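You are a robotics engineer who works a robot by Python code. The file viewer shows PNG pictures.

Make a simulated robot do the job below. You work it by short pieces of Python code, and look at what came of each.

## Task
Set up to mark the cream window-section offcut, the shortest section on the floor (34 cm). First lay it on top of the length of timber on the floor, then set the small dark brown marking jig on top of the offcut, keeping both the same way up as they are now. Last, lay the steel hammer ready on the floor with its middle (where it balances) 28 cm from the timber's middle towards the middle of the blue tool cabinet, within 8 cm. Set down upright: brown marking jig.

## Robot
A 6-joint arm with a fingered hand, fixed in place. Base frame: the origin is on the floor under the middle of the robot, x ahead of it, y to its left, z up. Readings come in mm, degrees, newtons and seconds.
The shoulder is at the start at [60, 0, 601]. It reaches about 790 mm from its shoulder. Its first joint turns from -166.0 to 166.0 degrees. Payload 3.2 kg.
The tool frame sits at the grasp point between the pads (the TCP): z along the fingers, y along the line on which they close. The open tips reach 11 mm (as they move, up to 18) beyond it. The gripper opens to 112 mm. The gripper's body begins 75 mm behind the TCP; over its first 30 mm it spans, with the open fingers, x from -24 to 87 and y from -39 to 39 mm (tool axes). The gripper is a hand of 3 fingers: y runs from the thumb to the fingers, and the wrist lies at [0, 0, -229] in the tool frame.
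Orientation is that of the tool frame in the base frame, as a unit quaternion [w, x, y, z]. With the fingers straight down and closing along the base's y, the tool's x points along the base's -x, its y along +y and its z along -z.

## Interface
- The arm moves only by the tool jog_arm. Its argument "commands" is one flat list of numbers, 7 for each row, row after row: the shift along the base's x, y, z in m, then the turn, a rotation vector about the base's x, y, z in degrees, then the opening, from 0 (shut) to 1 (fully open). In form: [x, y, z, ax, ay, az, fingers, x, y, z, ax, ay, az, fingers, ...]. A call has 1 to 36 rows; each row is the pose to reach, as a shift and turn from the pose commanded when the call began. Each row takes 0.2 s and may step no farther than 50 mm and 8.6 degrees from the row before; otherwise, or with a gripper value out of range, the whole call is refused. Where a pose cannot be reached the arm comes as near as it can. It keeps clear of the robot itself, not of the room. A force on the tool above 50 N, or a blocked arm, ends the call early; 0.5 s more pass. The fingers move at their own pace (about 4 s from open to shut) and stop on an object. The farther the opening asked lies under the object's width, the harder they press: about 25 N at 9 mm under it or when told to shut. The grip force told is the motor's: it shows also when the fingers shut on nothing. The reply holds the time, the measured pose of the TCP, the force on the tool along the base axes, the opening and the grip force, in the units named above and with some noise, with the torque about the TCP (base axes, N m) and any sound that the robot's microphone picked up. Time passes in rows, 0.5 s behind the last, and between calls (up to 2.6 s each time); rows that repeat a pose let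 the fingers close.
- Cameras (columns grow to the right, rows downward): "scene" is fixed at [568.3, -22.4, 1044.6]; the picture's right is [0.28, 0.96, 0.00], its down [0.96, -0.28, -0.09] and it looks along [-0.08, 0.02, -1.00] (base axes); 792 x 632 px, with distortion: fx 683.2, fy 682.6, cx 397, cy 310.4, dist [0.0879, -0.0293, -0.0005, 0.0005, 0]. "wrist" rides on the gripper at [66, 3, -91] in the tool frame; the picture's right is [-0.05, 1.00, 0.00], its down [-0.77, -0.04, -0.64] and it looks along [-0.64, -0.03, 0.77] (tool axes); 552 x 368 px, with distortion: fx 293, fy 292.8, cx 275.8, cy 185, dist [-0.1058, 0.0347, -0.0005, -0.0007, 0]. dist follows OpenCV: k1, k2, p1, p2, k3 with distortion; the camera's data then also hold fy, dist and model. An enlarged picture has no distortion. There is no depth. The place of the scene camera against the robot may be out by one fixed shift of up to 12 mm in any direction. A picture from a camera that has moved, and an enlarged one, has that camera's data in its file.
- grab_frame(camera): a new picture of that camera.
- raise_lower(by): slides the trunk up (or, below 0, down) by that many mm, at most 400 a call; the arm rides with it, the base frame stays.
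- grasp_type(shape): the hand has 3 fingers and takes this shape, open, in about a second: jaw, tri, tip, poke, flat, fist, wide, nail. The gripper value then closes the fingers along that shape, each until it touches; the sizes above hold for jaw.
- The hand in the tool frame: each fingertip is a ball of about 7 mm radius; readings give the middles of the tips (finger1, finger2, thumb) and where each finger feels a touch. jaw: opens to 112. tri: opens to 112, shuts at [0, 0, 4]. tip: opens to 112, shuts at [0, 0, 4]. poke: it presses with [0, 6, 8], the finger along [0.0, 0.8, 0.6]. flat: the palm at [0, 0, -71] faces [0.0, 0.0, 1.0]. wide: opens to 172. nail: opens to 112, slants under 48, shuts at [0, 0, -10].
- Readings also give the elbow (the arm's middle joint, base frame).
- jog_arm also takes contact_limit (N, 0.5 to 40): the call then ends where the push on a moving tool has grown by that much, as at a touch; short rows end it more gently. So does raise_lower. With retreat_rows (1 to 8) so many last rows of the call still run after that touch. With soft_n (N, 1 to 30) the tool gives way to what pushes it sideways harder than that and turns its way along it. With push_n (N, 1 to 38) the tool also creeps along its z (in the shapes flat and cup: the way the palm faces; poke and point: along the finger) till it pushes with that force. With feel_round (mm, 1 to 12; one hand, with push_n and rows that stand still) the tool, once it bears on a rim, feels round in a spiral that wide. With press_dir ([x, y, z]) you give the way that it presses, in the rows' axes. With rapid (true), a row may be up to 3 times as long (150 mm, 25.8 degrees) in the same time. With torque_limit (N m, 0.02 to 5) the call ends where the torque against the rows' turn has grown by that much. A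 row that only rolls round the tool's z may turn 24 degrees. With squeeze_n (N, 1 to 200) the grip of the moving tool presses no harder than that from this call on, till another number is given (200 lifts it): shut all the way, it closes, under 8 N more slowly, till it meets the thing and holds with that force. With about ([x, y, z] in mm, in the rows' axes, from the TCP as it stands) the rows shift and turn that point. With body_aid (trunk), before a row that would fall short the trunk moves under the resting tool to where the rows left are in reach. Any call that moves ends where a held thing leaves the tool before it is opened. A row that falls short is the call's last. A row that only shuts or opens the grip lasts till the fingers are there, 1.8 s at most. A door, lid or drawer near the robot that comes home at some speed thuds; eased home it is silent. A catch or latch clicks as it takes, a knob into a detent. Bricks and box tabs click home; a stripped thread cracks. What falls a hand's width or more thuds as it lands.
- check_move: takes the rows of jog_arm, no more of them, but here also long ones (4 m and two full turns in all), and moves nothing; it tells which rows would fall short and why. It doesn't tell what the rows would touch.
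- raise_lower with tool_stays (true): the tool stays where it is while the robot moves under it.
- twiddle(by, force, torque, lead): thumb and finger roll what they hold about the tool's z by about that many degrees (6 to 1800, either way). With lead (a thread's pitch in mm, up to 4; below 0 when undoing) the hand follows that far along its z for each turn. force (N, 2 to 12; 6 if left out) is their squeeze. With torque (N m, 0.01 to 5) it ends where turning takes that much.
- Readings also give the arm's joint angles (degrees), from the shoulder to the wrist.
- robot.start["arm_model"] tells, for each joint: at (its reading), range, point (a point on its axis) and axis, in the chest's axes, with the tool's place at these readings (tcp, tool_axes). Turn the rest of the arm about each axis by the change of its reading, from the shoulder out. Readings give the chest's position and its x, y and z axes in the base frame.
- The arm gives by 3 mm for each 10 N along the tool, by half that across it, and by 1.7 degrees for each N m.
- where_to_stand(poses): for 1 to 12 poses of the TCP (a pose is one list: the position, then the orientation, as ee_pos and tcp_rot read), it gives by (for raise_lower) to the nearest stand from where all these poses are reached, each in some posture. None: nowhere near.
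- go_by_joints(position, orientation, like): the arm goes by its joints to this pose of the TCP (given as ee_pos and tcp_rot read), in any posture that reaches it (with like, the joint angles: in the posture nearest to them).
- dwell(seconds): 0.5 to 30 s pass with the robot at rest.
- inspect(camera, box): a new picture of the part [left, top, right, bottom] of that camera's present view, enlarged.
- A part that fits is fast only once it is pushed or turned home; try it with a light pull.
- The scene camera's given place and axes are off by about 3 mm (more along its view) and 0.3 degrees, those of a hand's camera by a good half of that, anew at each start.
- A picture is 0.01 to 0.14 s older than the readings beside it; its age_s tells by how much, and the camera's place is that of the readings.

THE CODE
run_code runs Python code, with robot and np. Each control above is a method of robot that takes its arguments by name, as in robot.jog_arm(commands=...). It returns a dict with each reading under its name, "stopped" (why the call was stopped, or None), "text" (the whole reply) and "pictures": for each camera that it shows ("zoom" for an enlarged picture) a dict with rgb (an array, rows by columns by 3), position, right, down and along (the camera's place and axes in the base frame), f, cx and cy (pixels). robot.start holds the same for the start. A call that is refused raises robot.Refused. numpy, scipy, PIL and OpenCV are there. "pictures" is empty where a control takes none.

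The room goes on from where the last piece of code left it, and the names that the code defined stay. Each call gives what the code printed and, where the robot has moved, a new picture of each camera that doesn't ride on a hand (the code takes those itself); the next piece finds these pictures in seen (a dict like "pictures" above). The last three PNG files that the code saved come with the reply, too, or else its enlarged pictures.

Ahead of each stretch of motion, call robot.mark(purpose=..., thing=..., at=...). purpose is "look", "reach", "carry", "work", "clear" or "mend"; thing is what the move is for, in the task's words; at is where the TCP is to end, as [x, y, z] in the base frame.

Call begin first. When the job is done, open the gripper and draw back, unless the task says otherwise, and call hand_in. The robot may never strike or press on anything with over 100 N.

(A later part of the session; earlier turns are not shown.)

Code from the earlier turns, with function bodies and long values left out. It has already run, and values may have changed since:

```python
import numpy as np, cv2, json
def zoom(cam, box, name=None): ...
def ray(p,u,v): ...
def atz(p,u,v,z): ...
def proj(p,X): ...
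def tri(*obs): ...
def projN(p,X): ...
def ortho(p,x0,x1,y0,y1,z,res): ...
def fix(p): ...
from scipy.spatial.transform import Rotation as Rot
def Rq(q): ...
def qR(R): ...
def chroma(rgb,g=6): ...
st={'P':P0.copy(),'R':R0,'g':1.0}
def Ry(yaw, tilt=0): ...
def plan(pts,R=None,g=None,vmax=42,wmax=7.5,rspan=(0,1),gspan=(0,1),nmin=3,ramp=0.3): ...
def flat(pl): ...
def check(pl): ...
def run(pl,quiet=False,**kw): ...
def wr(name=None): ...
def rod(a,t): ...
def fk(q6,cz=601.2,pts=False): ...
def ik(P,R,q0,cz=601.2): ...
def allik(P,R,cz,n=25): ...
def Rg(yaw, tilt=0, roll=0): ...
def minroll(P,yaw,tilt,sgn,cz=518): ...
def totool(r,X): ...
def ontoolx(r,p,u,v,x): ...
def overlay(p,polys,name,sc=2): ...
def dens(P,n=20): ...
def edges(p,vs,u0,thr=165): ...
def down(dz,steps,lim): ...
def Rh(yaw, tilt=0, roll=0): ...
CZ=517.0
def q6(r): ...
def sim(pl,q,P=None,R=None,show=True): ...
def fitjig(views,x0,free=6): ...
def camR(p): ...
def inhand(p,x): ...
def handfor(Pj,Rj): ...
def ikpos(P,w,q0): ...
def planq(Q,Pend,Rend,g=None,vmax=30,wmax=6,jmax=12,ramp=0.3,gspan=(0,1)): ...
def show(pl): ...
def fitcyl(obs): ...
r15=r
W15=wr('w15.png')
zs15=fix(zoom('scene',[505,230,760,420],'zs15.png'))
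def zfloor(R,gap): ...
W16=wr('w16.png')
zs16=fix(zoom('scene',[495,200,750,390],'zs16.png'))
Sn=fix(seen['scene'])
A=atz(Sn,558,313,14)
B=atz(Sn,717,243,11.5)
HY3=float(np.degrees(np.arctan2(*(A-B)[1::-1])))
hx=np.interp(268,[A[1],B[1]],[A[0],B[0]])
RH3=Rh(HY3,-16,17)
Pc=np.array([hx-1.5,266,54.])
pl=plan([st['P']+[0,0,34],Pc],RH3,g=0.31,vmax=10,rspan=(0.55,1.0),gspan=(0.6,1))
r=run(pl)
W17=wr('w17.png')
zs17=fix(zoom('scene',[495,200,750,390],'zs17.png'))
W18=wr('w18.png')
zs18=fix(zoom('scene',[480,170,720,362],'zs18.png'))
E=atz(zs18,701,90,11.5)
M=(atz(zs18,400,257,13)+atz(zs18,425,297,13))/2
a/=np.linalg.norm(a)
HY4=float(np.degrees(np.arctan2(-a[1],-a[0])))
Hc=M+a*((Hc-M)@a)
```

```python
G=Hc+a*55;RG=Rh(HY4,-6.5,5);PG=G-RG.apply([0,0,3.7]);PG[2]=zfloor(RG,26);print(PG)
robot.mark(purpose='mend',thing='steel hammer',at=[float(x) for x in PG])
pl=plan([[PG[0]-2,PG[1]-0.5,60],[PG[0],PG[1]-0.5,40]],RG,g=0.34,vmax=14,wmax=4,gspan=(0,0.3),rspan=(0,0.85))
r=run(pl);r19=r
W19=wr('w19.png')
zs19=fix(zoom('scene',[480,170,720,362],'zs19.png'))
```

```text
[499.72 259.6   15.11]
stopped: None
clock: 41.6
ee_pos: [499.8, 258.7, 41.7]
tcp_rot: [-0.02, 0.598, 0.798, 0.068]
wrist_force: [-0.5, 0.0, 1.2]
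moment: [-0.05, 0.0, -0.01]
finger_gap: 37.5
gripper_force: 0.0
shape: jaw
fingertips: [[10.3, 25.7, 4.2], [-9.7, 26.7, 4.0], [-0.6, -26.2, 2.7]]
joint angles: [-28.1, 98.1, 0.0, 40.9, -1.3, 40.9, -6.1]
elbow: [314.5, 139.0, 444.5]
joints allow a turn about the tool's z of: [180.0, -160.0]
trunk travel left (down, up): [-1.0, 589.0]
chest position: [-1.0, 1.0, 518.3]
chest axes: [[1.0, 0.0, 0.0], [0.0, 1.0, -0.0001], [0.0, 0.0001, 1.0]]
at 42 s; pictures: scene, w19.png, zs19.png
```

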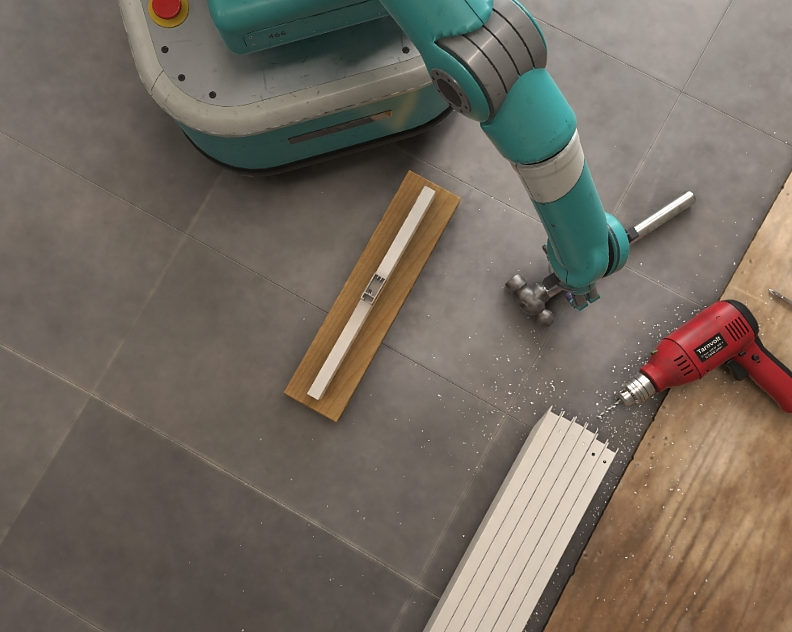

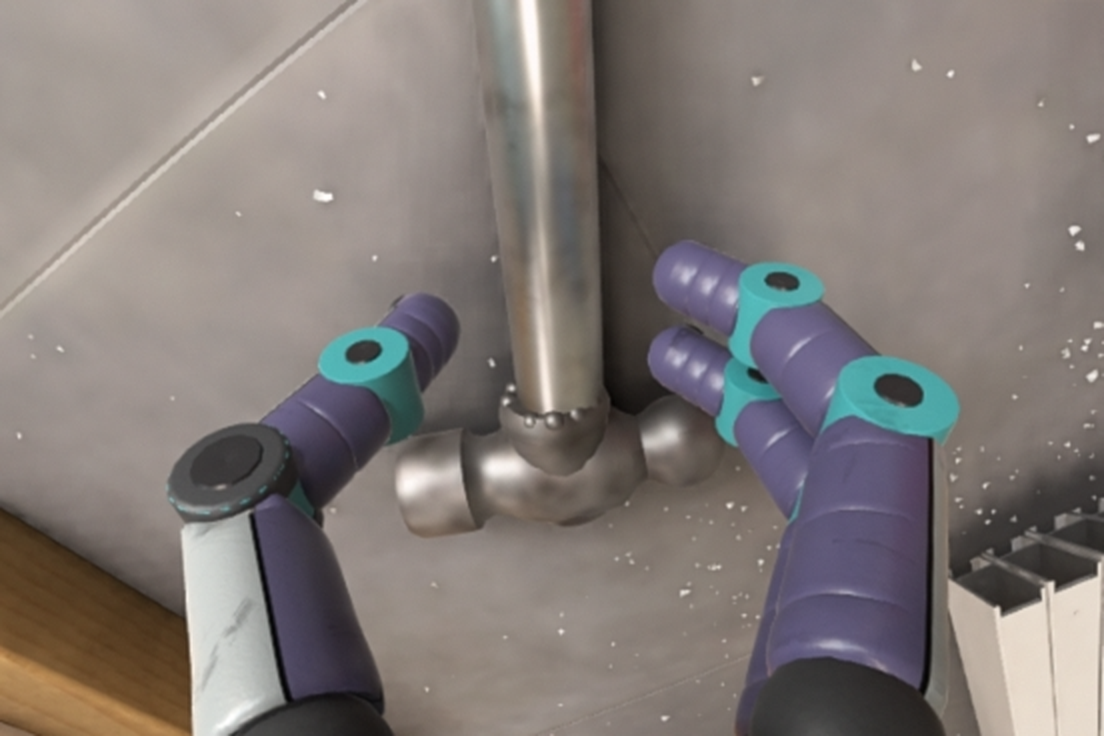

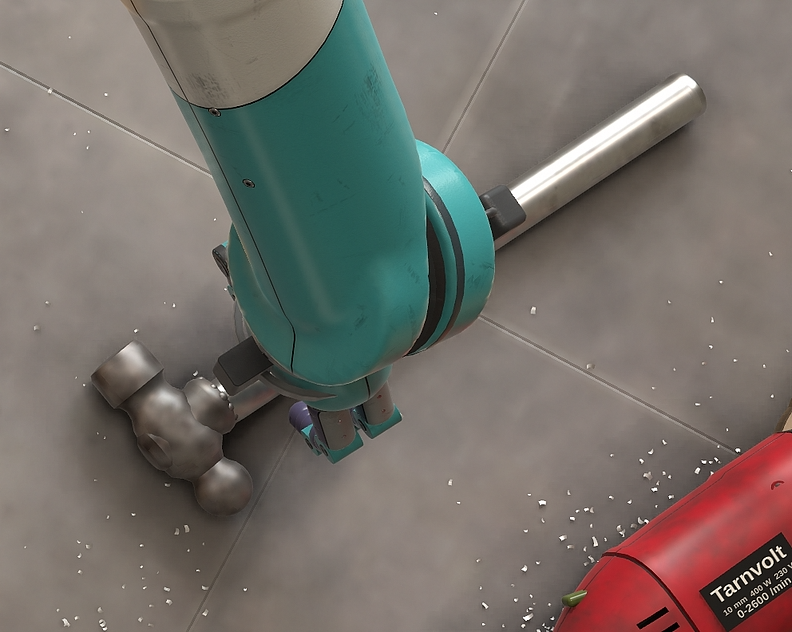

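```python
nH=np.array([a[1],-a[0],0])
for uv in [(266.5,0),(280.5,190)]: print((atz(W19,*uv,15)-np.array(r19['ee_pos']))@nH)
print(totool(r19,W19['position']))
rows=[[0,0,-d/1000,0,0,0,g] for d,g in zip([4,9,14,18.5,22,24,25.5,26.7,27.8,28.8],[.34,.31,.28,.28,.28,.28,.28,.28,.28,.28])]
Pk=st['P'].copy()
r=run(dict(rows=rows,P=st['P']+[0,0,-28.8],R=RG,g=0.28),contact_limit=2.5);r20=r
Rm=Rq(r['tcp_rot']);print(np.array(r['ee_pos'])+Rm.apply(r['fingertips']))
W20=wr('w20.png')
```

```text
-0.6265649507930079
0.2933517839482643
[ 67.8    0.62 -92.29]
stopped: stopped in row 9: the force on the tool changed by as much as was asked; the commanded pose now lies on the row's line, as far along as the tool got
clock: 43.8
ee_pos: [499.1, 258.0, 14.5]
tcp_rot: [-0.02, 0.598, 0.798, 0.068]
wrist_force: [0.4, 0.0, 1.1]
moment: [-0.01, 0.0, -0.02]
finger_gap: 30.3
gripper_force: 0.1
shape: jaw
fingertips: [[9.9, 22.1, 4.1], [-9.3, 22.3, 6.2], [0.1, -23.5, 3.9]]
touch: [-, -, [-5.7, -26.2, 12.8]]
joint angles: [-28.1, 107.4, 0.0, 26.3, -4.0, 47.1, -6.5]
elbow: [298.9, 126.5, 394.8]
joints allow a turn about the tool's z of: [180.0, -160.0]
trunk travel left (down, up): [-1.0, 589.0]
chest position: [-1.0, 0.9, 518.3]
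chest axes: [[1.0, 0.0, 0.0001], [0.0, 1.0, -0.0001], [-0.0001, 0.0001, 1.0]]
stopped in row 9: the force on the tool changed by as much as was asked; the commanded pose now lies on the row's line, as far along as the tool got
[[517.66 274.05  13.43]
 [523.4  256.1    9.2 ]
 [476.76 252.15   8.66]]
at 44 s; pictures: scene, w20.png
```

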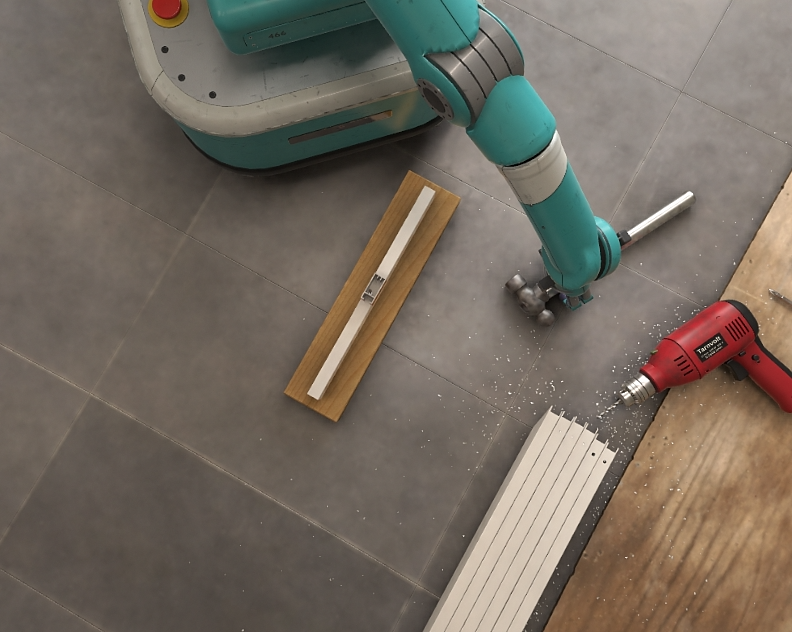

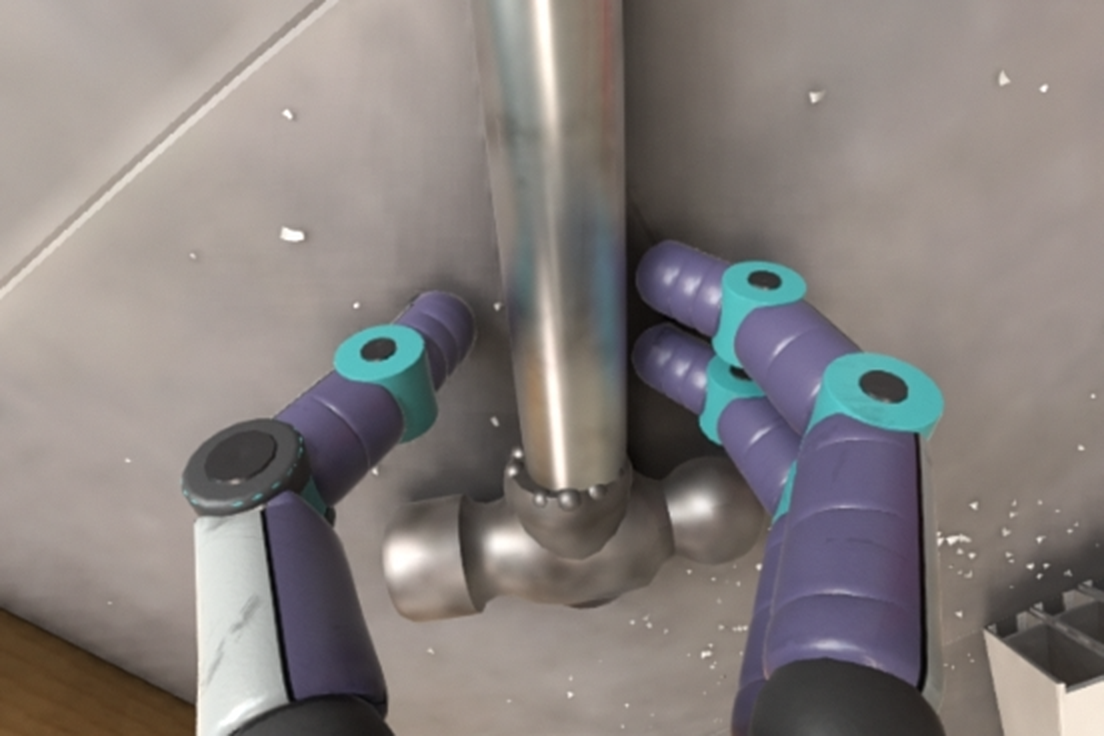

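```python
st['P']=np.array([Pk[0],Pk[1],14.3]);st['R']=RG
r=robot.jog_arm(commands=[0,0,0,0,0,0,0.0],squeeze_n=200);st['g']=0.0;print(r['text']);r21=r
Rm=Rq(r['tcp_rot']);print(np.array(r['ee_pos'])+Rm.apply(r['fingertips']))
W21=wr('w21.png')
```

```text
clock: 45.7
ee_pos: [498.8, 257.4, 14.4]
tcp_rot: [-0.02, 0.598, 0.798, 0.068]
wrist_force: [0.1, 0.8, -0.8]
mean force: [0.13, 0.29, 0.22]
moment: [0.01, 0.02, -0.01]
finger_gap: 16.5
gripper_force: 25.1
shape: jaw
fingertips: [[9.6, 16.5, 3.5], [-11.0, 16.8, 3.8], [0.2, -12.8, 2.8]]
touch: [[9.6, 12.4, 2.6], [-9.3, 11.6, 2.0], [0.1, -8.6, 1.1]]
joint angles: [-28.0, 107.6, 0.0, 25.9, -4.0, 47.3, -6.7]
elbow: [299.5, 129.6, 394.1]
joints allow a turn about the tool's z of: [180.0, -160.0]
trunk travel left (down, up): [-1.0, 589.0]
chest position: [-0.8, 1.0, 518.2]
chest axes: [[1.0, -0.0001, -0.0004], [0.0001, 1.0, -0.0003], [0.0004, 0.0003, 1.0]]
[[512.05 271.54  13.42]
 [518.2  252.05  10.81]
 [486.62 254.44  10.57]]
at 46 s; pictures: scene, w21.png
```

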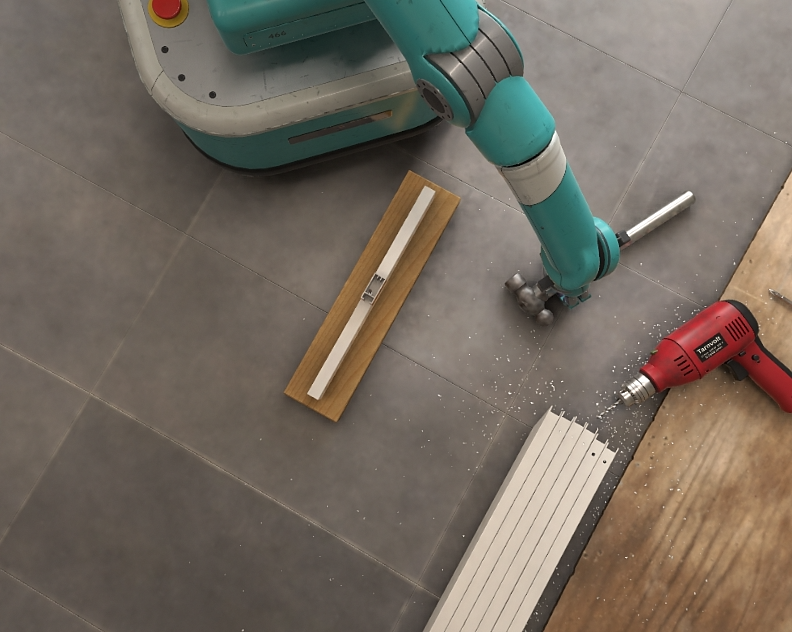

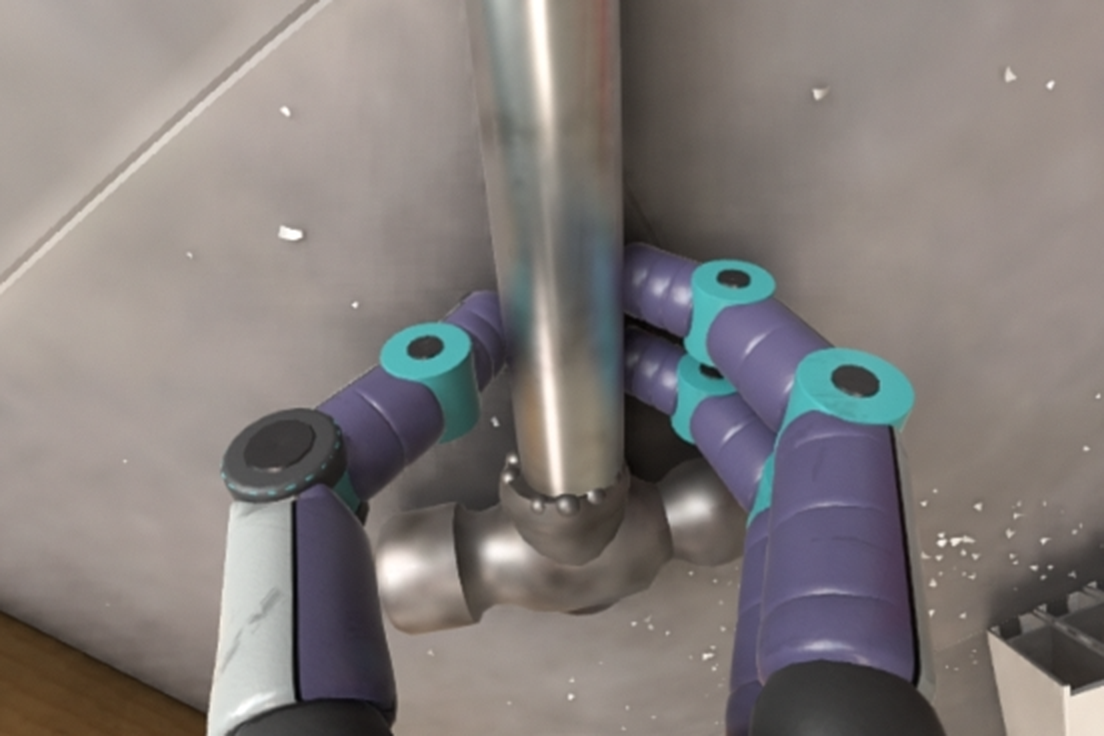

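```python
robot.mark(purpose='carry',thing='steel hammer',at=[562,-272,18])
pl=plan([st['P']+[0,0,20]],vmax=7)
r=run(pl);r22=r
W22=wr('w22.png')
zs22=fix(zoom('scene',[480,170,720,362],'zs22.png'))
```

```text
stopped: None
clock: 47.7
ee_pos: [497.9, 259.0, 37.2]
tcp_rot: [-0.02, 0.598, 0.798, 0.068]
wrist_force: [-0.4, 0.0, -6.4]
moment: [0.0, -0.03, 0.02]
finger_gap: 16.5
gripper_force: 25.1
shape: jaw
fingertips: [[9.6, 16.5, 3.5], [-11.0, 16.8, 3.8], [0.2, -12.8, 2.8]]
touch: [[9.8, 12.3, 2.7], [-8.7, 12.1, 1.5], [-0.4, -9.0, 1.3]]
joint angles: [-28.2, 99.4, 0.0, 39.0, -1.5, 41.5, -6.1]
elbow: [313.1, 132.5, 436.7]
joints allow a turn about the tool's z of: [180.0, -160.0]
trunk travel left (down, up): [-1.0, 589.0]
chest position: [-0.8, 1.0, 518.3]
chest axes: [[1.0, 0.0, -0.0004], [0.0, 1.0, -0.0003], [0.0004, 0.0003, 1.0]]
at 48 s; pictures: scene, w22.png, zs22.png
```

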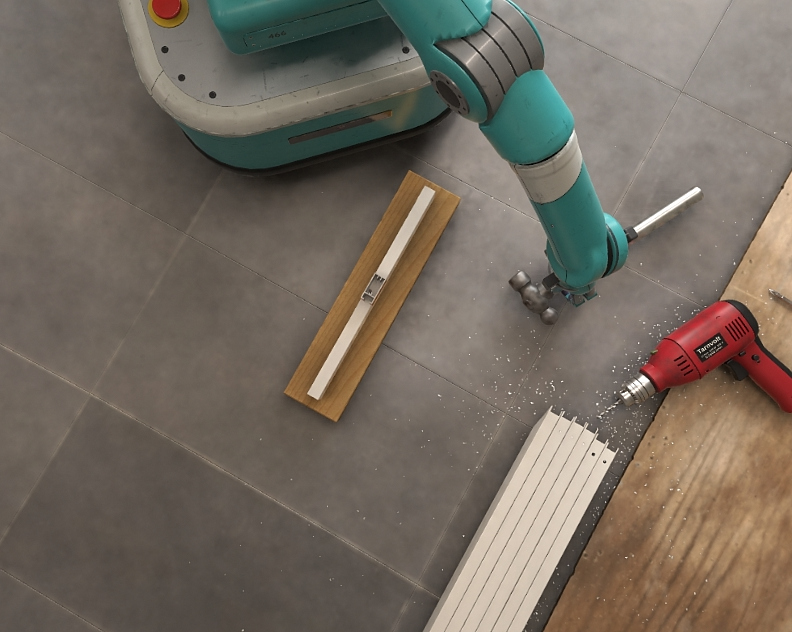

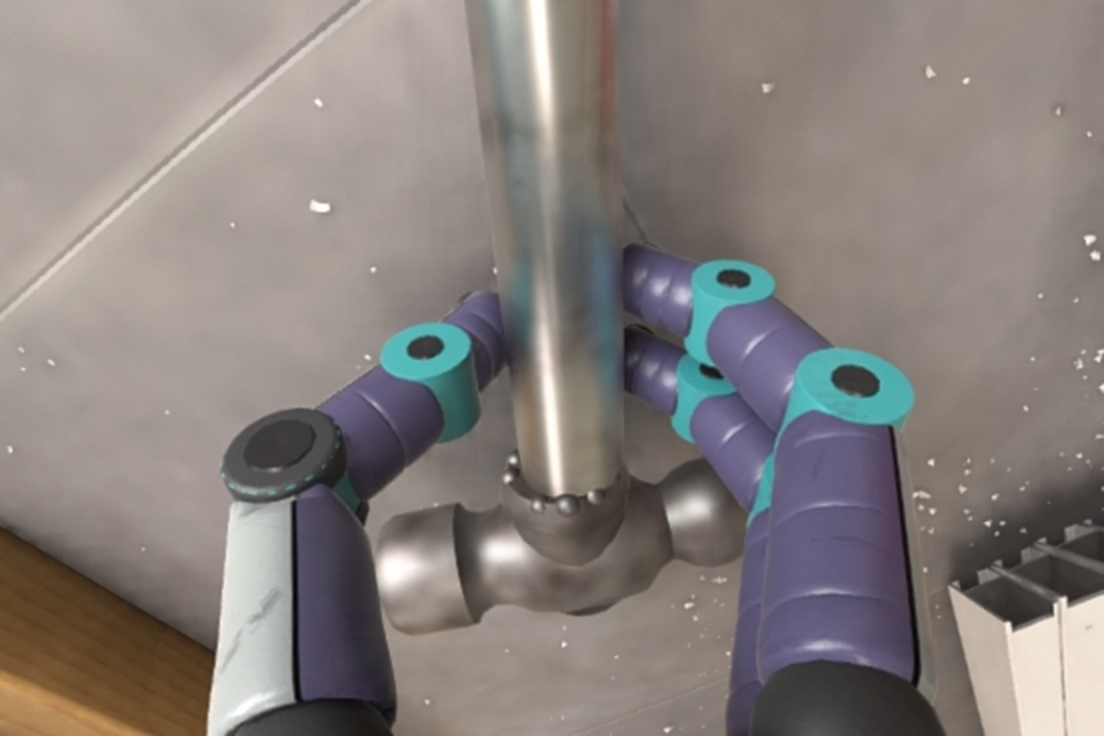

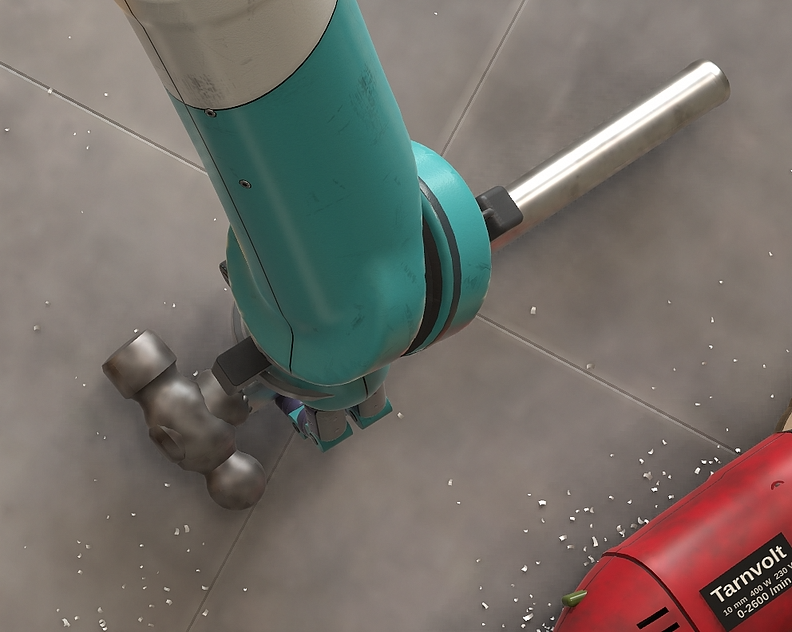

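```python
CZ=518.3
CAB=np.array([1526,-1860.]);TM=np.array([443.0,-18.6]);TGT=TM+280*(CAB-TM)/np.linalg.norm(CAB-TM);print('target',TGT)
# hammer spheres in the tool frame
Pg=np.array([499.0,258.0,14.4])
sph=[(Hc+a*s_+[0,0,1.5-3.5*s_/295],11) for s_ in np.linspace(20,287,15)]+[(Hc+nH*t+[0,0,2],rr) for t,rr in [(-36,16),(-18,14),(0,16),(18,15),(34,13)]]
SP=RG.inv().apply(np.array([x for x,_ in sph])-Pg);SR=np.array([x for _,x in sph])
HP=np.array([[0,-25,3],[0,-33,-17],[0,-45,-44],[10,25,3],[-10,25,3],[10,35,-17],[-10,35,-17],[10,43,-44],[-10,43,-44],[0,0,-100],[-35,0,-75]]);HR=np.array([9,9,11,9,9,9,9,11,11,40,15])
def boxd(X,c,yaw,h):
    l=Rot.from_euler('z',-yaw,degrees=True).apply(X-c);return np.linalg.norm(np.maximum(np.abs(l)-h,0),axis=1)
OB={'timber':([443,-18.6,19],-45,[190,44.5,19]),'off':([443,-19,58],-45,[170,9,20]),'jig':([441,-17,103],-45,[20,9,25]),'drill':([720,440,45],0,[135,180,45]),'pile':([1040,-90,40],-45,[480,65,40])}
def clear(P,R):
    X=P+R.apply(np.vstack([SP,HP]));rr=np.r_[SR,HR]
    return {k:int((boxd(X,np.array(c),y,np.array(h))-rr).min()) for k,(c,y,h) in OB.items()},round(float((X[:len(SP),2]-SR).min()),1)
az=-27.5;RF=Rh(az+33-180,-17,11);rad=557
PF=np.array([60+rad*np.cos(np.radians(az)),rad*np.sin(np.radians(az)),zfloor(RF,20)]);print(PF,np.linalg.norm(PF[:2]-TGT),ik(PF-[0,0,2],RF,[27,110,22,0,25,60],CZ),clear(PF,RF))
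p0=st['P']
pl=plan([[p0[0]+5,p0[1]-3,160],[655,20,165],[PF[0]+8,PF[1]-8,175],[PF[0],PF[1],48]],RF,vmax=32,wmax=6,rspan=(0.1,0.88),ramp=0.22)
q=q6(r22)
for row in pl['rows']:
    P=st['P']+1000*np.array(row[:3]);R=Rot.from_rotvec(row[3:6],degrees=True)*st['R'];q,e=ik(P,R,q,CZ);print(P.round(0),q.round(0),round(e,1),clear(P,R))
check(pl)
```

```text
target [ 584.95 -259.95]
[ 554.07 -257.19   17.  ] 31.00629637621151 (array([ 27.39, 109.39,  24.99,  -8.08,  29.49,  51.74]), np.float64(2.2182581129687764e-13)) ({'timber': 14, 'off': 51, 'jig': 176, 'drill': 457, 'pile': 211}, -11.6)
[500. 259.  37.] [-28. 100.  38.  -2.  42.  -6.] 0.0 ({'timber': 120, 'off': 156, 'jig': 188, 'drill': 32, 'pile': 93}, 21.2)
[500. 259.  44.] [-28.  98.  41.  -1.  41.  -6.] 0.0 ({'timber': 120, 'off': 156, 'jig': 187, 'drill': 32, 'pile': 93}, 28.2)
[501. 258.  55.] [-28.  95.  45.  -1.  40.  -6.] 0.0 ({'timber': 121, 'off': 156, 'jig': 184, 'drill': 32, 'pile': 92}, 39.7)
[503. 255.  71.] [-28.  91.  50.  -0.  39.  -7.] 0.0 ({'timber': 124, 'off': 155, 'jig': 181, 'drill': 37, 'pile': 89}, 55.6)
[507. 250.  91.] [-27.  87.  54.   0.  39.  -8.] 0.0 ({'timber': 129, 'off': 155, 'jig': 177, 'drill': 39, 'pile': 86}, 75.3)
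[514. 240. 113.] [-25.  83.  58.   0.  38.  -8.] 0.0 ({'timber': 136, 'off': 155, 'jig': 170, 'drill': 45, 'pile': 85}, 97.3)
[526. 222. 134.] [-23.  79.  62.   0.  38.  -7.] 0.0 ({'timber': 142, 'off': 155, 'jig': 158, 'drill': 53, 'pile': 90}, 118.2)
[541. 199. 149.] [-20.  77.  63.  -0.  38.  -5.] 0.0 ({'timber': 146, 'off': 154, 'jig': 145, 'drill': 66, 'pile': 100}, 133.1)
[557. 174. 158.] [-17.  76.  63.  -1.  38.  -2.] 0.0 ({'timber': 146, 'off': 150, 'jig': 134, 'drill': 63, 'pile': 100}, 141.2)
[574. 148. 162.] [-14.  76.  61.  -1.  39.   1.] 0.0 ({'timber': 143, 'off': 145, 'jig': 126, 'drill': 61, 'pile': 100}, 144.2)
[589. 123. 163.] [-11.  77.  59.  -2.  39.   4.] 0.0 ({'timber': 139, 'off': 138, 'jig': 119, 'drill': 63, 'pile': 86}, 144.2)
[601.  99. 163.] [-9. 78. 57. -3. 39.  8.] 0.0 ({'timber': 133, 'off': 131, 'jig': 111, 'drill': 65, 'pile': 77}, 143.9)
[611.  74. 164.] [-6. 78. 56. -3. 39. 12.] 0.0 ({'timber': 128, 'off': 123, 'jig': 104, 'drill': 68, 'pile': 76}, 143.7)
[618.  49. 165.] [-4. 78. 56. -4. 38. 17.] 0.0 ({'timber': 122, 'off': 114, 'jig': 98, 'drill': 72, 'pile': 78}, 143.5)
[623.  24. 165.] [-1. 78. 56. -4. 37. 21.] 0.0 ({'timber': 116, 'off': 105, 'jig': 95, 'drill': 85, 'pile': 82}, 143.3)
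[626.  -1. 166.] [ 1. 78. 57. -5. 35. 26.] 0.0 ({'timber': 111, 'off': 95, 'jig': 93, 'drill': 109, 'pile': 85}, 143.2)
[626. -27. 167.] [ 3. 78. 58. -5. 33. 30.] 0.0 ({'timber': 107, 'off': 85, 'jig': 92, 'drill': 142, 'pile': 89}, 143.1)
[624. -53. 168.] [ 6. 77. 59. -6. 31. 35.] 0.0 ({'timber': 105, 'off': 77, 'jig': 94, 'drill': 181, 'pile': 94}, 143.1)
[620. -80. 169.] [ 8. 76. 61. -7. 29. 40.] 0.0 ({'timber': 105, 'off': 69, 'jig': 98, 'drill': 223, 'pile': 100}, 143.2)
[ 613. -107.  169.] [11. 75. 63. -7. 27. 45.] 0.0 ({'timber': 105, 'off': 65, 'jig': 105, 'drill': 268, 'pile': 108}, 143.3)
[ 604. -136.  170.] [14. 74. 66. -8. 25. 50.] 0.0 ({'timber': 105, 'off': 65, 'jig': 115, 'drill': 317, 'pile': 124}, 143.3)
[ 594. -166.  168.] [17. 74. 67. -9. 23. 54.] 0.0 ({'timber': 102, 'off': 64, 'jig': 126, 'drill': 366, 'pile': 146}, 140.6)
[ 584. -194.  161.] [20. 75. 67. -9. 21. 57.] 0.0 ({'timber': 95, 'off': 65, 'jig': 140, 'drill': 407, 'pile': 170}, 133.2)
[ 574. -221.  147.] [23. 78. 65. -9. 20. 59.] 0.0 ({'timber': 84, 'off': 68, 'jig': 155, 'drill': 429, 'pile': 192}, 119.1)
[ 566. -241.  127.] [25. 81. 62. -9. 19. 60.] 0.0 ({'timber': 71, 'off': 71, 'jig': 168, 'drill': 445, 'pile': 208}, 98.1)
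[ 561. -251.  104.] [26. 85. 58. -7. 19. 57.] 0.0 ({'timber': 60, 'off': 70, 'jig': 176, 'drill': 453, 'pile': 211}, 75.9)
[ 558. -256.   85.] [27. 89. 53. -6. 20. 55.] 0.0 ({'timber': 52, 'off': 61, 'jig': 180, 'drill': 456, 'pile': 212}, 55.9)
[ 556. -257.   69.] [27. 93. 50. -6. 20. 55.] 0.0 ({'timber': 46, 'off': 56, 'jig': 180, 'drill': 457, 'pile': 211}, 40.0)
[ 555. -258.   57.] [27. 95. 47. -6. 21. 54.] 0.0 ({'timber': 38, 'off': 53, 'jig': 178, 'drill': 457, 'pile': 211}, 28.5)
[ 554. -257.   50.] [27. 97. 45. -6. 21. 54.] 0.0 ({'timber': 34, 'off': 52, 'jig': 177, 'drill': 457, 'pile': 211}, 21.7)
[ 554. -257.   48.] [27. 98. 44. -6. 21. 54.] 0.0 ({'timber': 33, 'off': 51, 'jig': 177, 'drill': 457, 'pile': 211}, 19.4)
31 rows: every row is in reach
fingertips at the last pose, as now bent (base frame): [[564.0, -273.0, 52.0], [545.0, -275.0, 46.0], [554.0, -245.0, 44.0]]
at 48 s; pictures: scene
```

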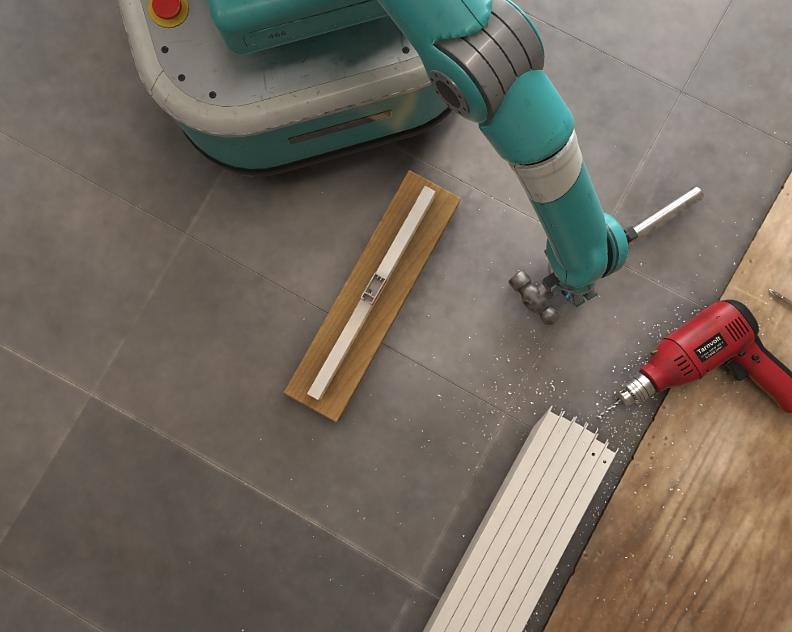

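```python
az=-28.4;RF=Rh(az+33-180,-18,11.5);rad=562
PF=np.array([60+rad*np.cos(np.radians(az)),rad*np.sin(np.radians(az)),zfloor(RF,20)]);print(PF,np.linalg.norm(PF[:2]-TGT),ik(PF-[0,0,2],RF,[27,110,22,0,25,60],CZ),clear(PF,RF))
pl=plan([[p0[0]+5,p0[1]-3,150],[655,20,152],[PF[0]+10,PF[1]-6,160],[PF[0],PF[1],40]],RF,vmax=32,wmax=6,rspan=(0.1,0.88),ramp=0.22)
c=robot.check_move(commands=flat(pl));print(c['text'])
if 'every row' in c['text']:
    robot.mark(purpose='carry',thing='steel hammer',at=[float(x) for x in PF])
    r=run(pl);r23=r
    W23=wr('w23.png')
```

```text
[ 554.36 -267.3    17.14] 31.456478867228448 (array([ 28.33, 111.28,  21.12,  -8.12,  30.52,  51.41]), np.float64(1.916928030918621e-12)) ({'timber': 22, 'off': 60, 'jig': 184, 'drill': 466, 'pile': 221}, -12.7)
every row is in reach
fingertips at the last pose, as now bent (base frame): [[564.0, -283.0, 44.0], [545.0, -285.0, 38.0], [554.0, -255.0, 36.0]]
stopped: None
clock: 54.1
ee_pos: [552.5, -266.8, 39.9]
tcp_rot: [0.092, 0.983, 0.024, 0.159]
wrist_force: [-0.2, -0.1, -6.0]
moment: [0.02, 0.01, 0.01]
finger_gap: 16.5
gripper_force: 25.1
shape: jaw
fingertips: [[9.6, 16.5, 3.5], [-11.0, 16.8, 3.8], [0.2, -12.8, 2.8]]
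touch: [[9.7, 12.0, 3.6], [-9.6, 11.8, 2.4], [0.1, -9.4, 0.8]]
joint angles: [28.4, 99.5, 0.0, 41.3, -5.2, 20.7, 53.5]
elbow: [312.2, -136.9, 436.2]
joints allow a turn about the tool's z of: [120.0, -220.0]
trunk travel left (down, up): [-1.0, 589.0]
chest position: [-0.8, 0.8, 518.3]
chest axes: [[1.0, 0.0, -0.0004], [0.0, 1.0, 0.0002], [0.0004, -0.0002, 1.0]]
at 54 s; pictures: scene, w23.png
```

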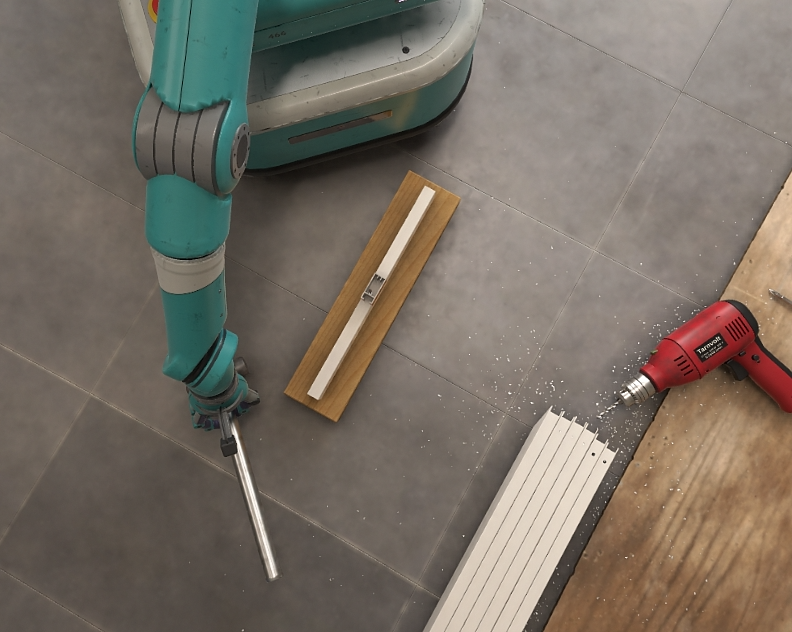

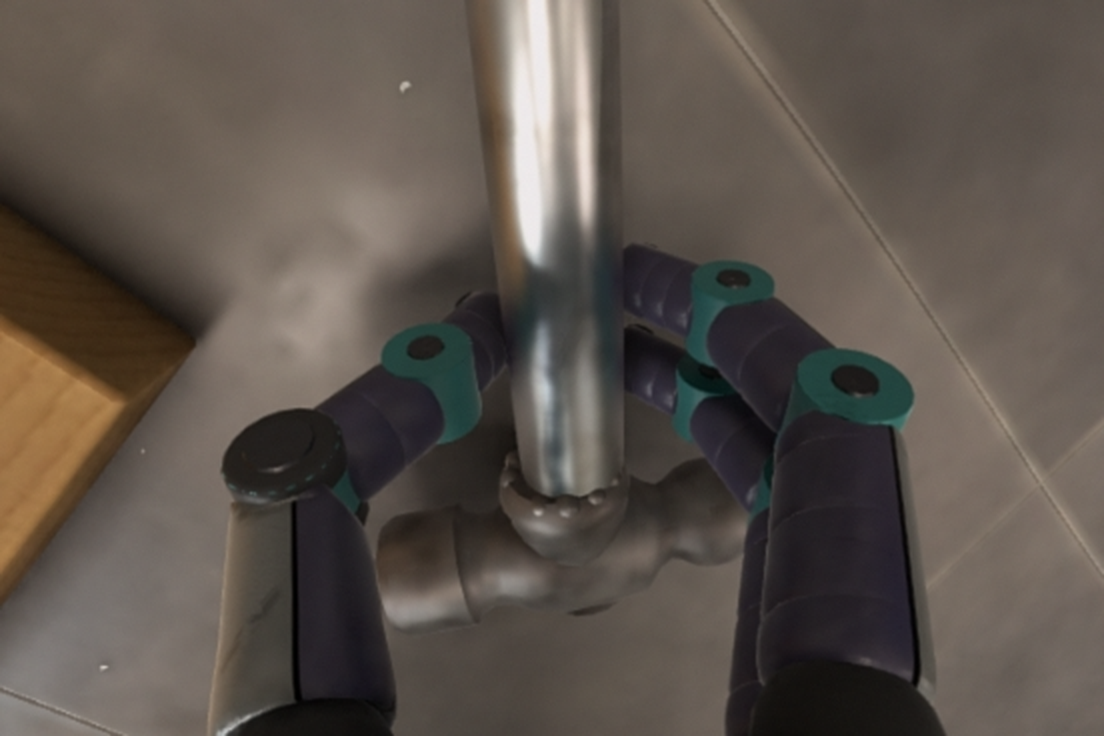

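```python
r=down(0,[3,6,8.5,10.5,12,13.5,15],3)
z=r['ee_pos'][2]
st['P']=np.array([PF[0],PF[1],z if r['stopped'] else st['P'][2]]);st['R']=RF
W24=wr('w24.png')
steps=list(np.arange(1.5,st['P'][2]-14.5,1.8))
rows=[[0,0,-d/1000,0,0,0,0.0] for d in steps]
r=run(dict(rows=rows,P=st['P']+[0,0,-steps[-1]],R=RF,g=0.0),contact_limit=11,squeeze_n=11);r25=r
W25=wr('w25.png')
zs25=fix(zoom('scene',[110,340,420,590],'zs25.png'))
```

```text
stopped: None
clock: 55.9
ee_pos: [553.4, -266.4, 27.3]
tcp_rot: [0.092, 0.983, 0.024, 0.159]
wrist_force: [0.2, -0.2, -4.5]
moment: [-0.02, -0.01, 0.02]
finger_gap: 16.5
gripper_force: 25.4
shape: jaw
fingertips: [[9.6, 16.5, 3.5], [-10.4, 15.6, 3.5], [0.2, -12.8, 2.8]]
touch: [[9.7, 12.4, 3.7], [-8.6, 11.5, 2.2], [0.6, -9.3, 1.1]]
joint angles: [28.4, 104.4, 0.0, 33.7, -6.0, 23.9, 52.7]
elbow: [301.3, -133.5, 412.5]
joints allow a turn about the tool's z of: [120.0, -220.0]
trunk travel left (down, up): [-1.0, 589.0]
chest position: [-0.8, 0.8, 518.3]
chest axes: [[1.0, 0.0, -0.0004], [0.0, 1.0, 0.0002], [0.0004, -0.0002, 1.0]]
stopped: None
clock: 58.2
ee_pos: [553.8, -267.2, 18.2]
tcp_rot: [0.091, 0.983, 0.025, 0.159]
wrist_force: [-0.2, -0.5, -3.5]
moment: [0.04, 0.0, 0.03]
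finger_gap: 15.8
gripper_force: 11.2
shape: jaw
fingertips: [[9.7, 15.9, 5.2], [-10.0, 15.5, 4.6], [-0.4, -13.7, 3.3]]
touch: [[9.8, 11.4, 4.0], [-8.9, 10.9, 2.2], [0.8, -9.7, 1.0]]
joint angles: [28.4, 109.1, 0.0, 25.2, -7.2, 28.3, 51.5]
elbow: [295.6, -126.6, 392.1]
joints allow a turn about the tool's z of: [120.0, -220.0]
trunk travel left (down, up): [-1.0, 589.0]
chest position: [-0.9, 0.8, 518.3]
chest axes: [[1.0, 0.0, -0.0004], [0.0, 1.0, 0.0002], [0.0004, -0.0002, 1.0]]
at 58 s; pictures: scene, w24.png, w25.png, zs25.png
```

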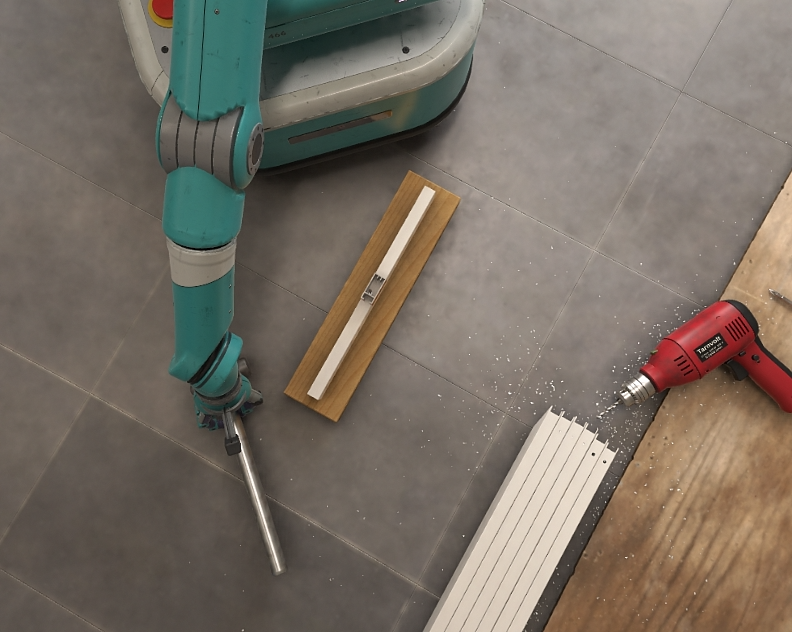

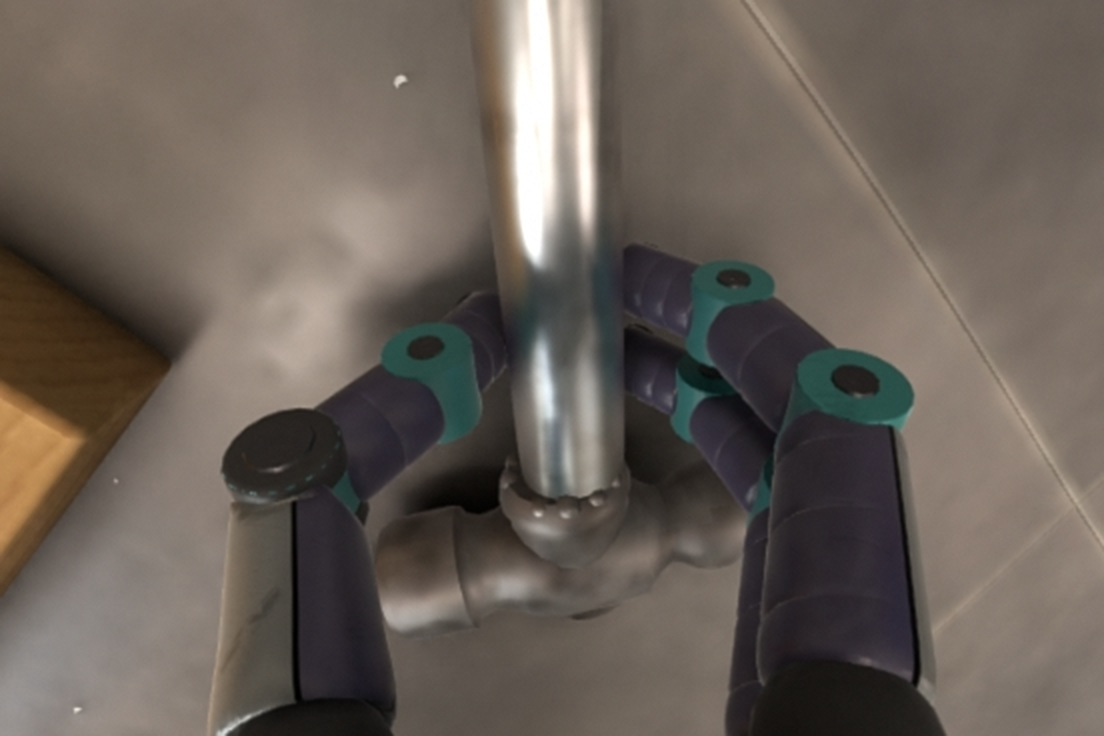

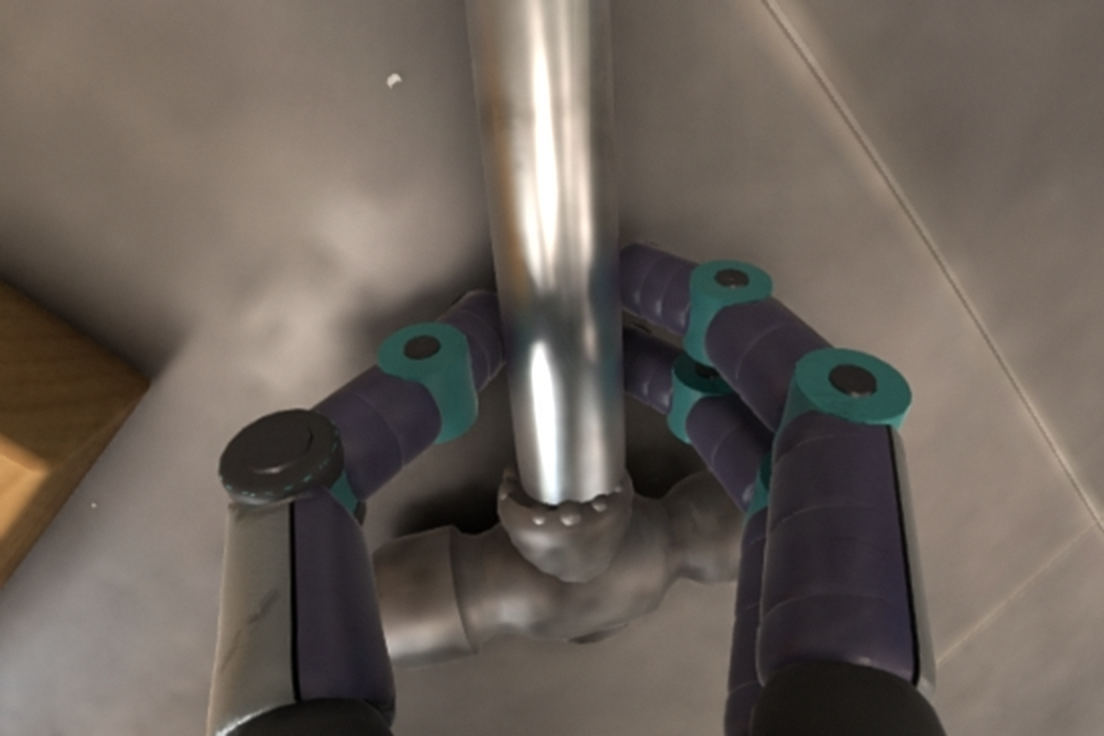

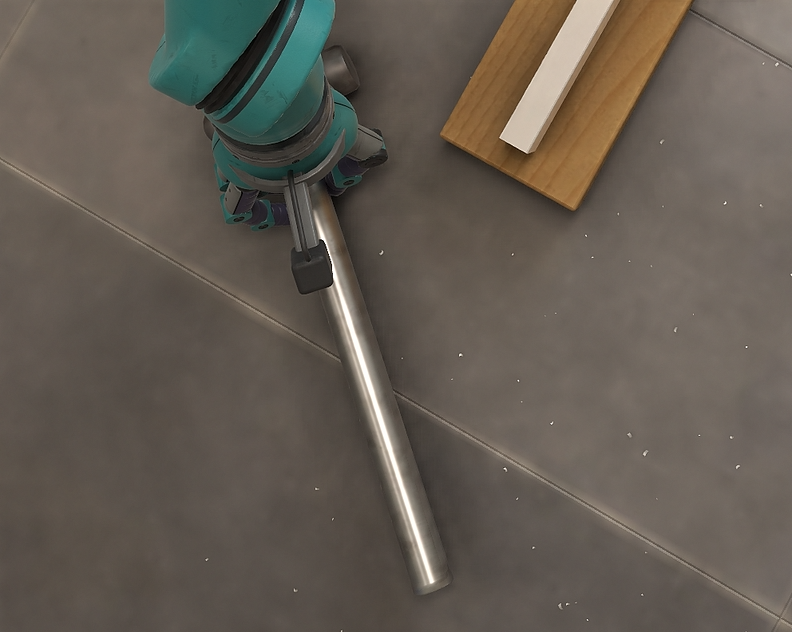

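```python
rows=[[0,0,-d/1000,0,0,0,0.0] for d in (1.0,1.8,2.3)]
Pk=st['P'].copy()
r=run(dict(rows=rows,P=st['P']+[0,0,-2.3],R=RF,g=0.0),contact_limit=7,squeeze_n=7,quiet=True)
print(r['stopped'],r['ee_pos'],r['wrist_force'],r.get('touch'))
if r['stopped']: st['P']=Pk+[0,0,-1];st['R']=RF
robot.mark(purpose='clear',thing='steel hammer',at=[490,-270,170])
rows=[[0,0,dz/1000,0,0,0,g] for dz,g in [(0,0.13),(0,0.16),(0,0.19),(0.5,0.22),(2,0.26),(3.5,0.30),(4.5,0.34)]]
r=run(dict(rows=rows,P=st['P']+[0,0,4.5],R=RF,g=0.34))
W26=wr('w26.png')
zs26=fix(zoom('scene',[110,340,420,590],'zs26.png'))
```

```text
None [554.3, -267.4, 15.0] [-0.3, -0.2, -4.6] [[10.5, 12.0, 3.5], [-9.0, 10.7, 1.8], [-0.1, -11.3, 1.9]]
stopped: None
clock: 62.1
ee_pos: [553.2, -268.7, 18.4]
tcp_rot: [0.093, 0.982, 0.024, 0.161]
wrist_force: [-0.3, 0.4, 0.5]
moment: [0.02, 0.02, -0.03]
finger_gap: 37.2
gripper_force: 0.0
shape: jaw
fingertips: [[10.5, 25.9, 5.2], [-9.8, 25.8, 4.4], [0.4, -27.0, 3.0]]
joint angles: [28.5, 107.8, 0.0, 27.7, -6.7, 26.8, 51.8]
elbow: [297.2, -131.4, 394.5]
joints allow a turn about the tool's z of: [120.0, -220.0]
trunk travel left (down, up): [-1.0, 589.0]
chest position: [-1.0, 0.9, 518.3]
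chest axes: [[1.0, 0.0, 0.0], [0.0, 1.0, 0.0], [0.0, 0.0, 1.0]]
at 62 s; pictures: scene, w26.png, zs26.png
```

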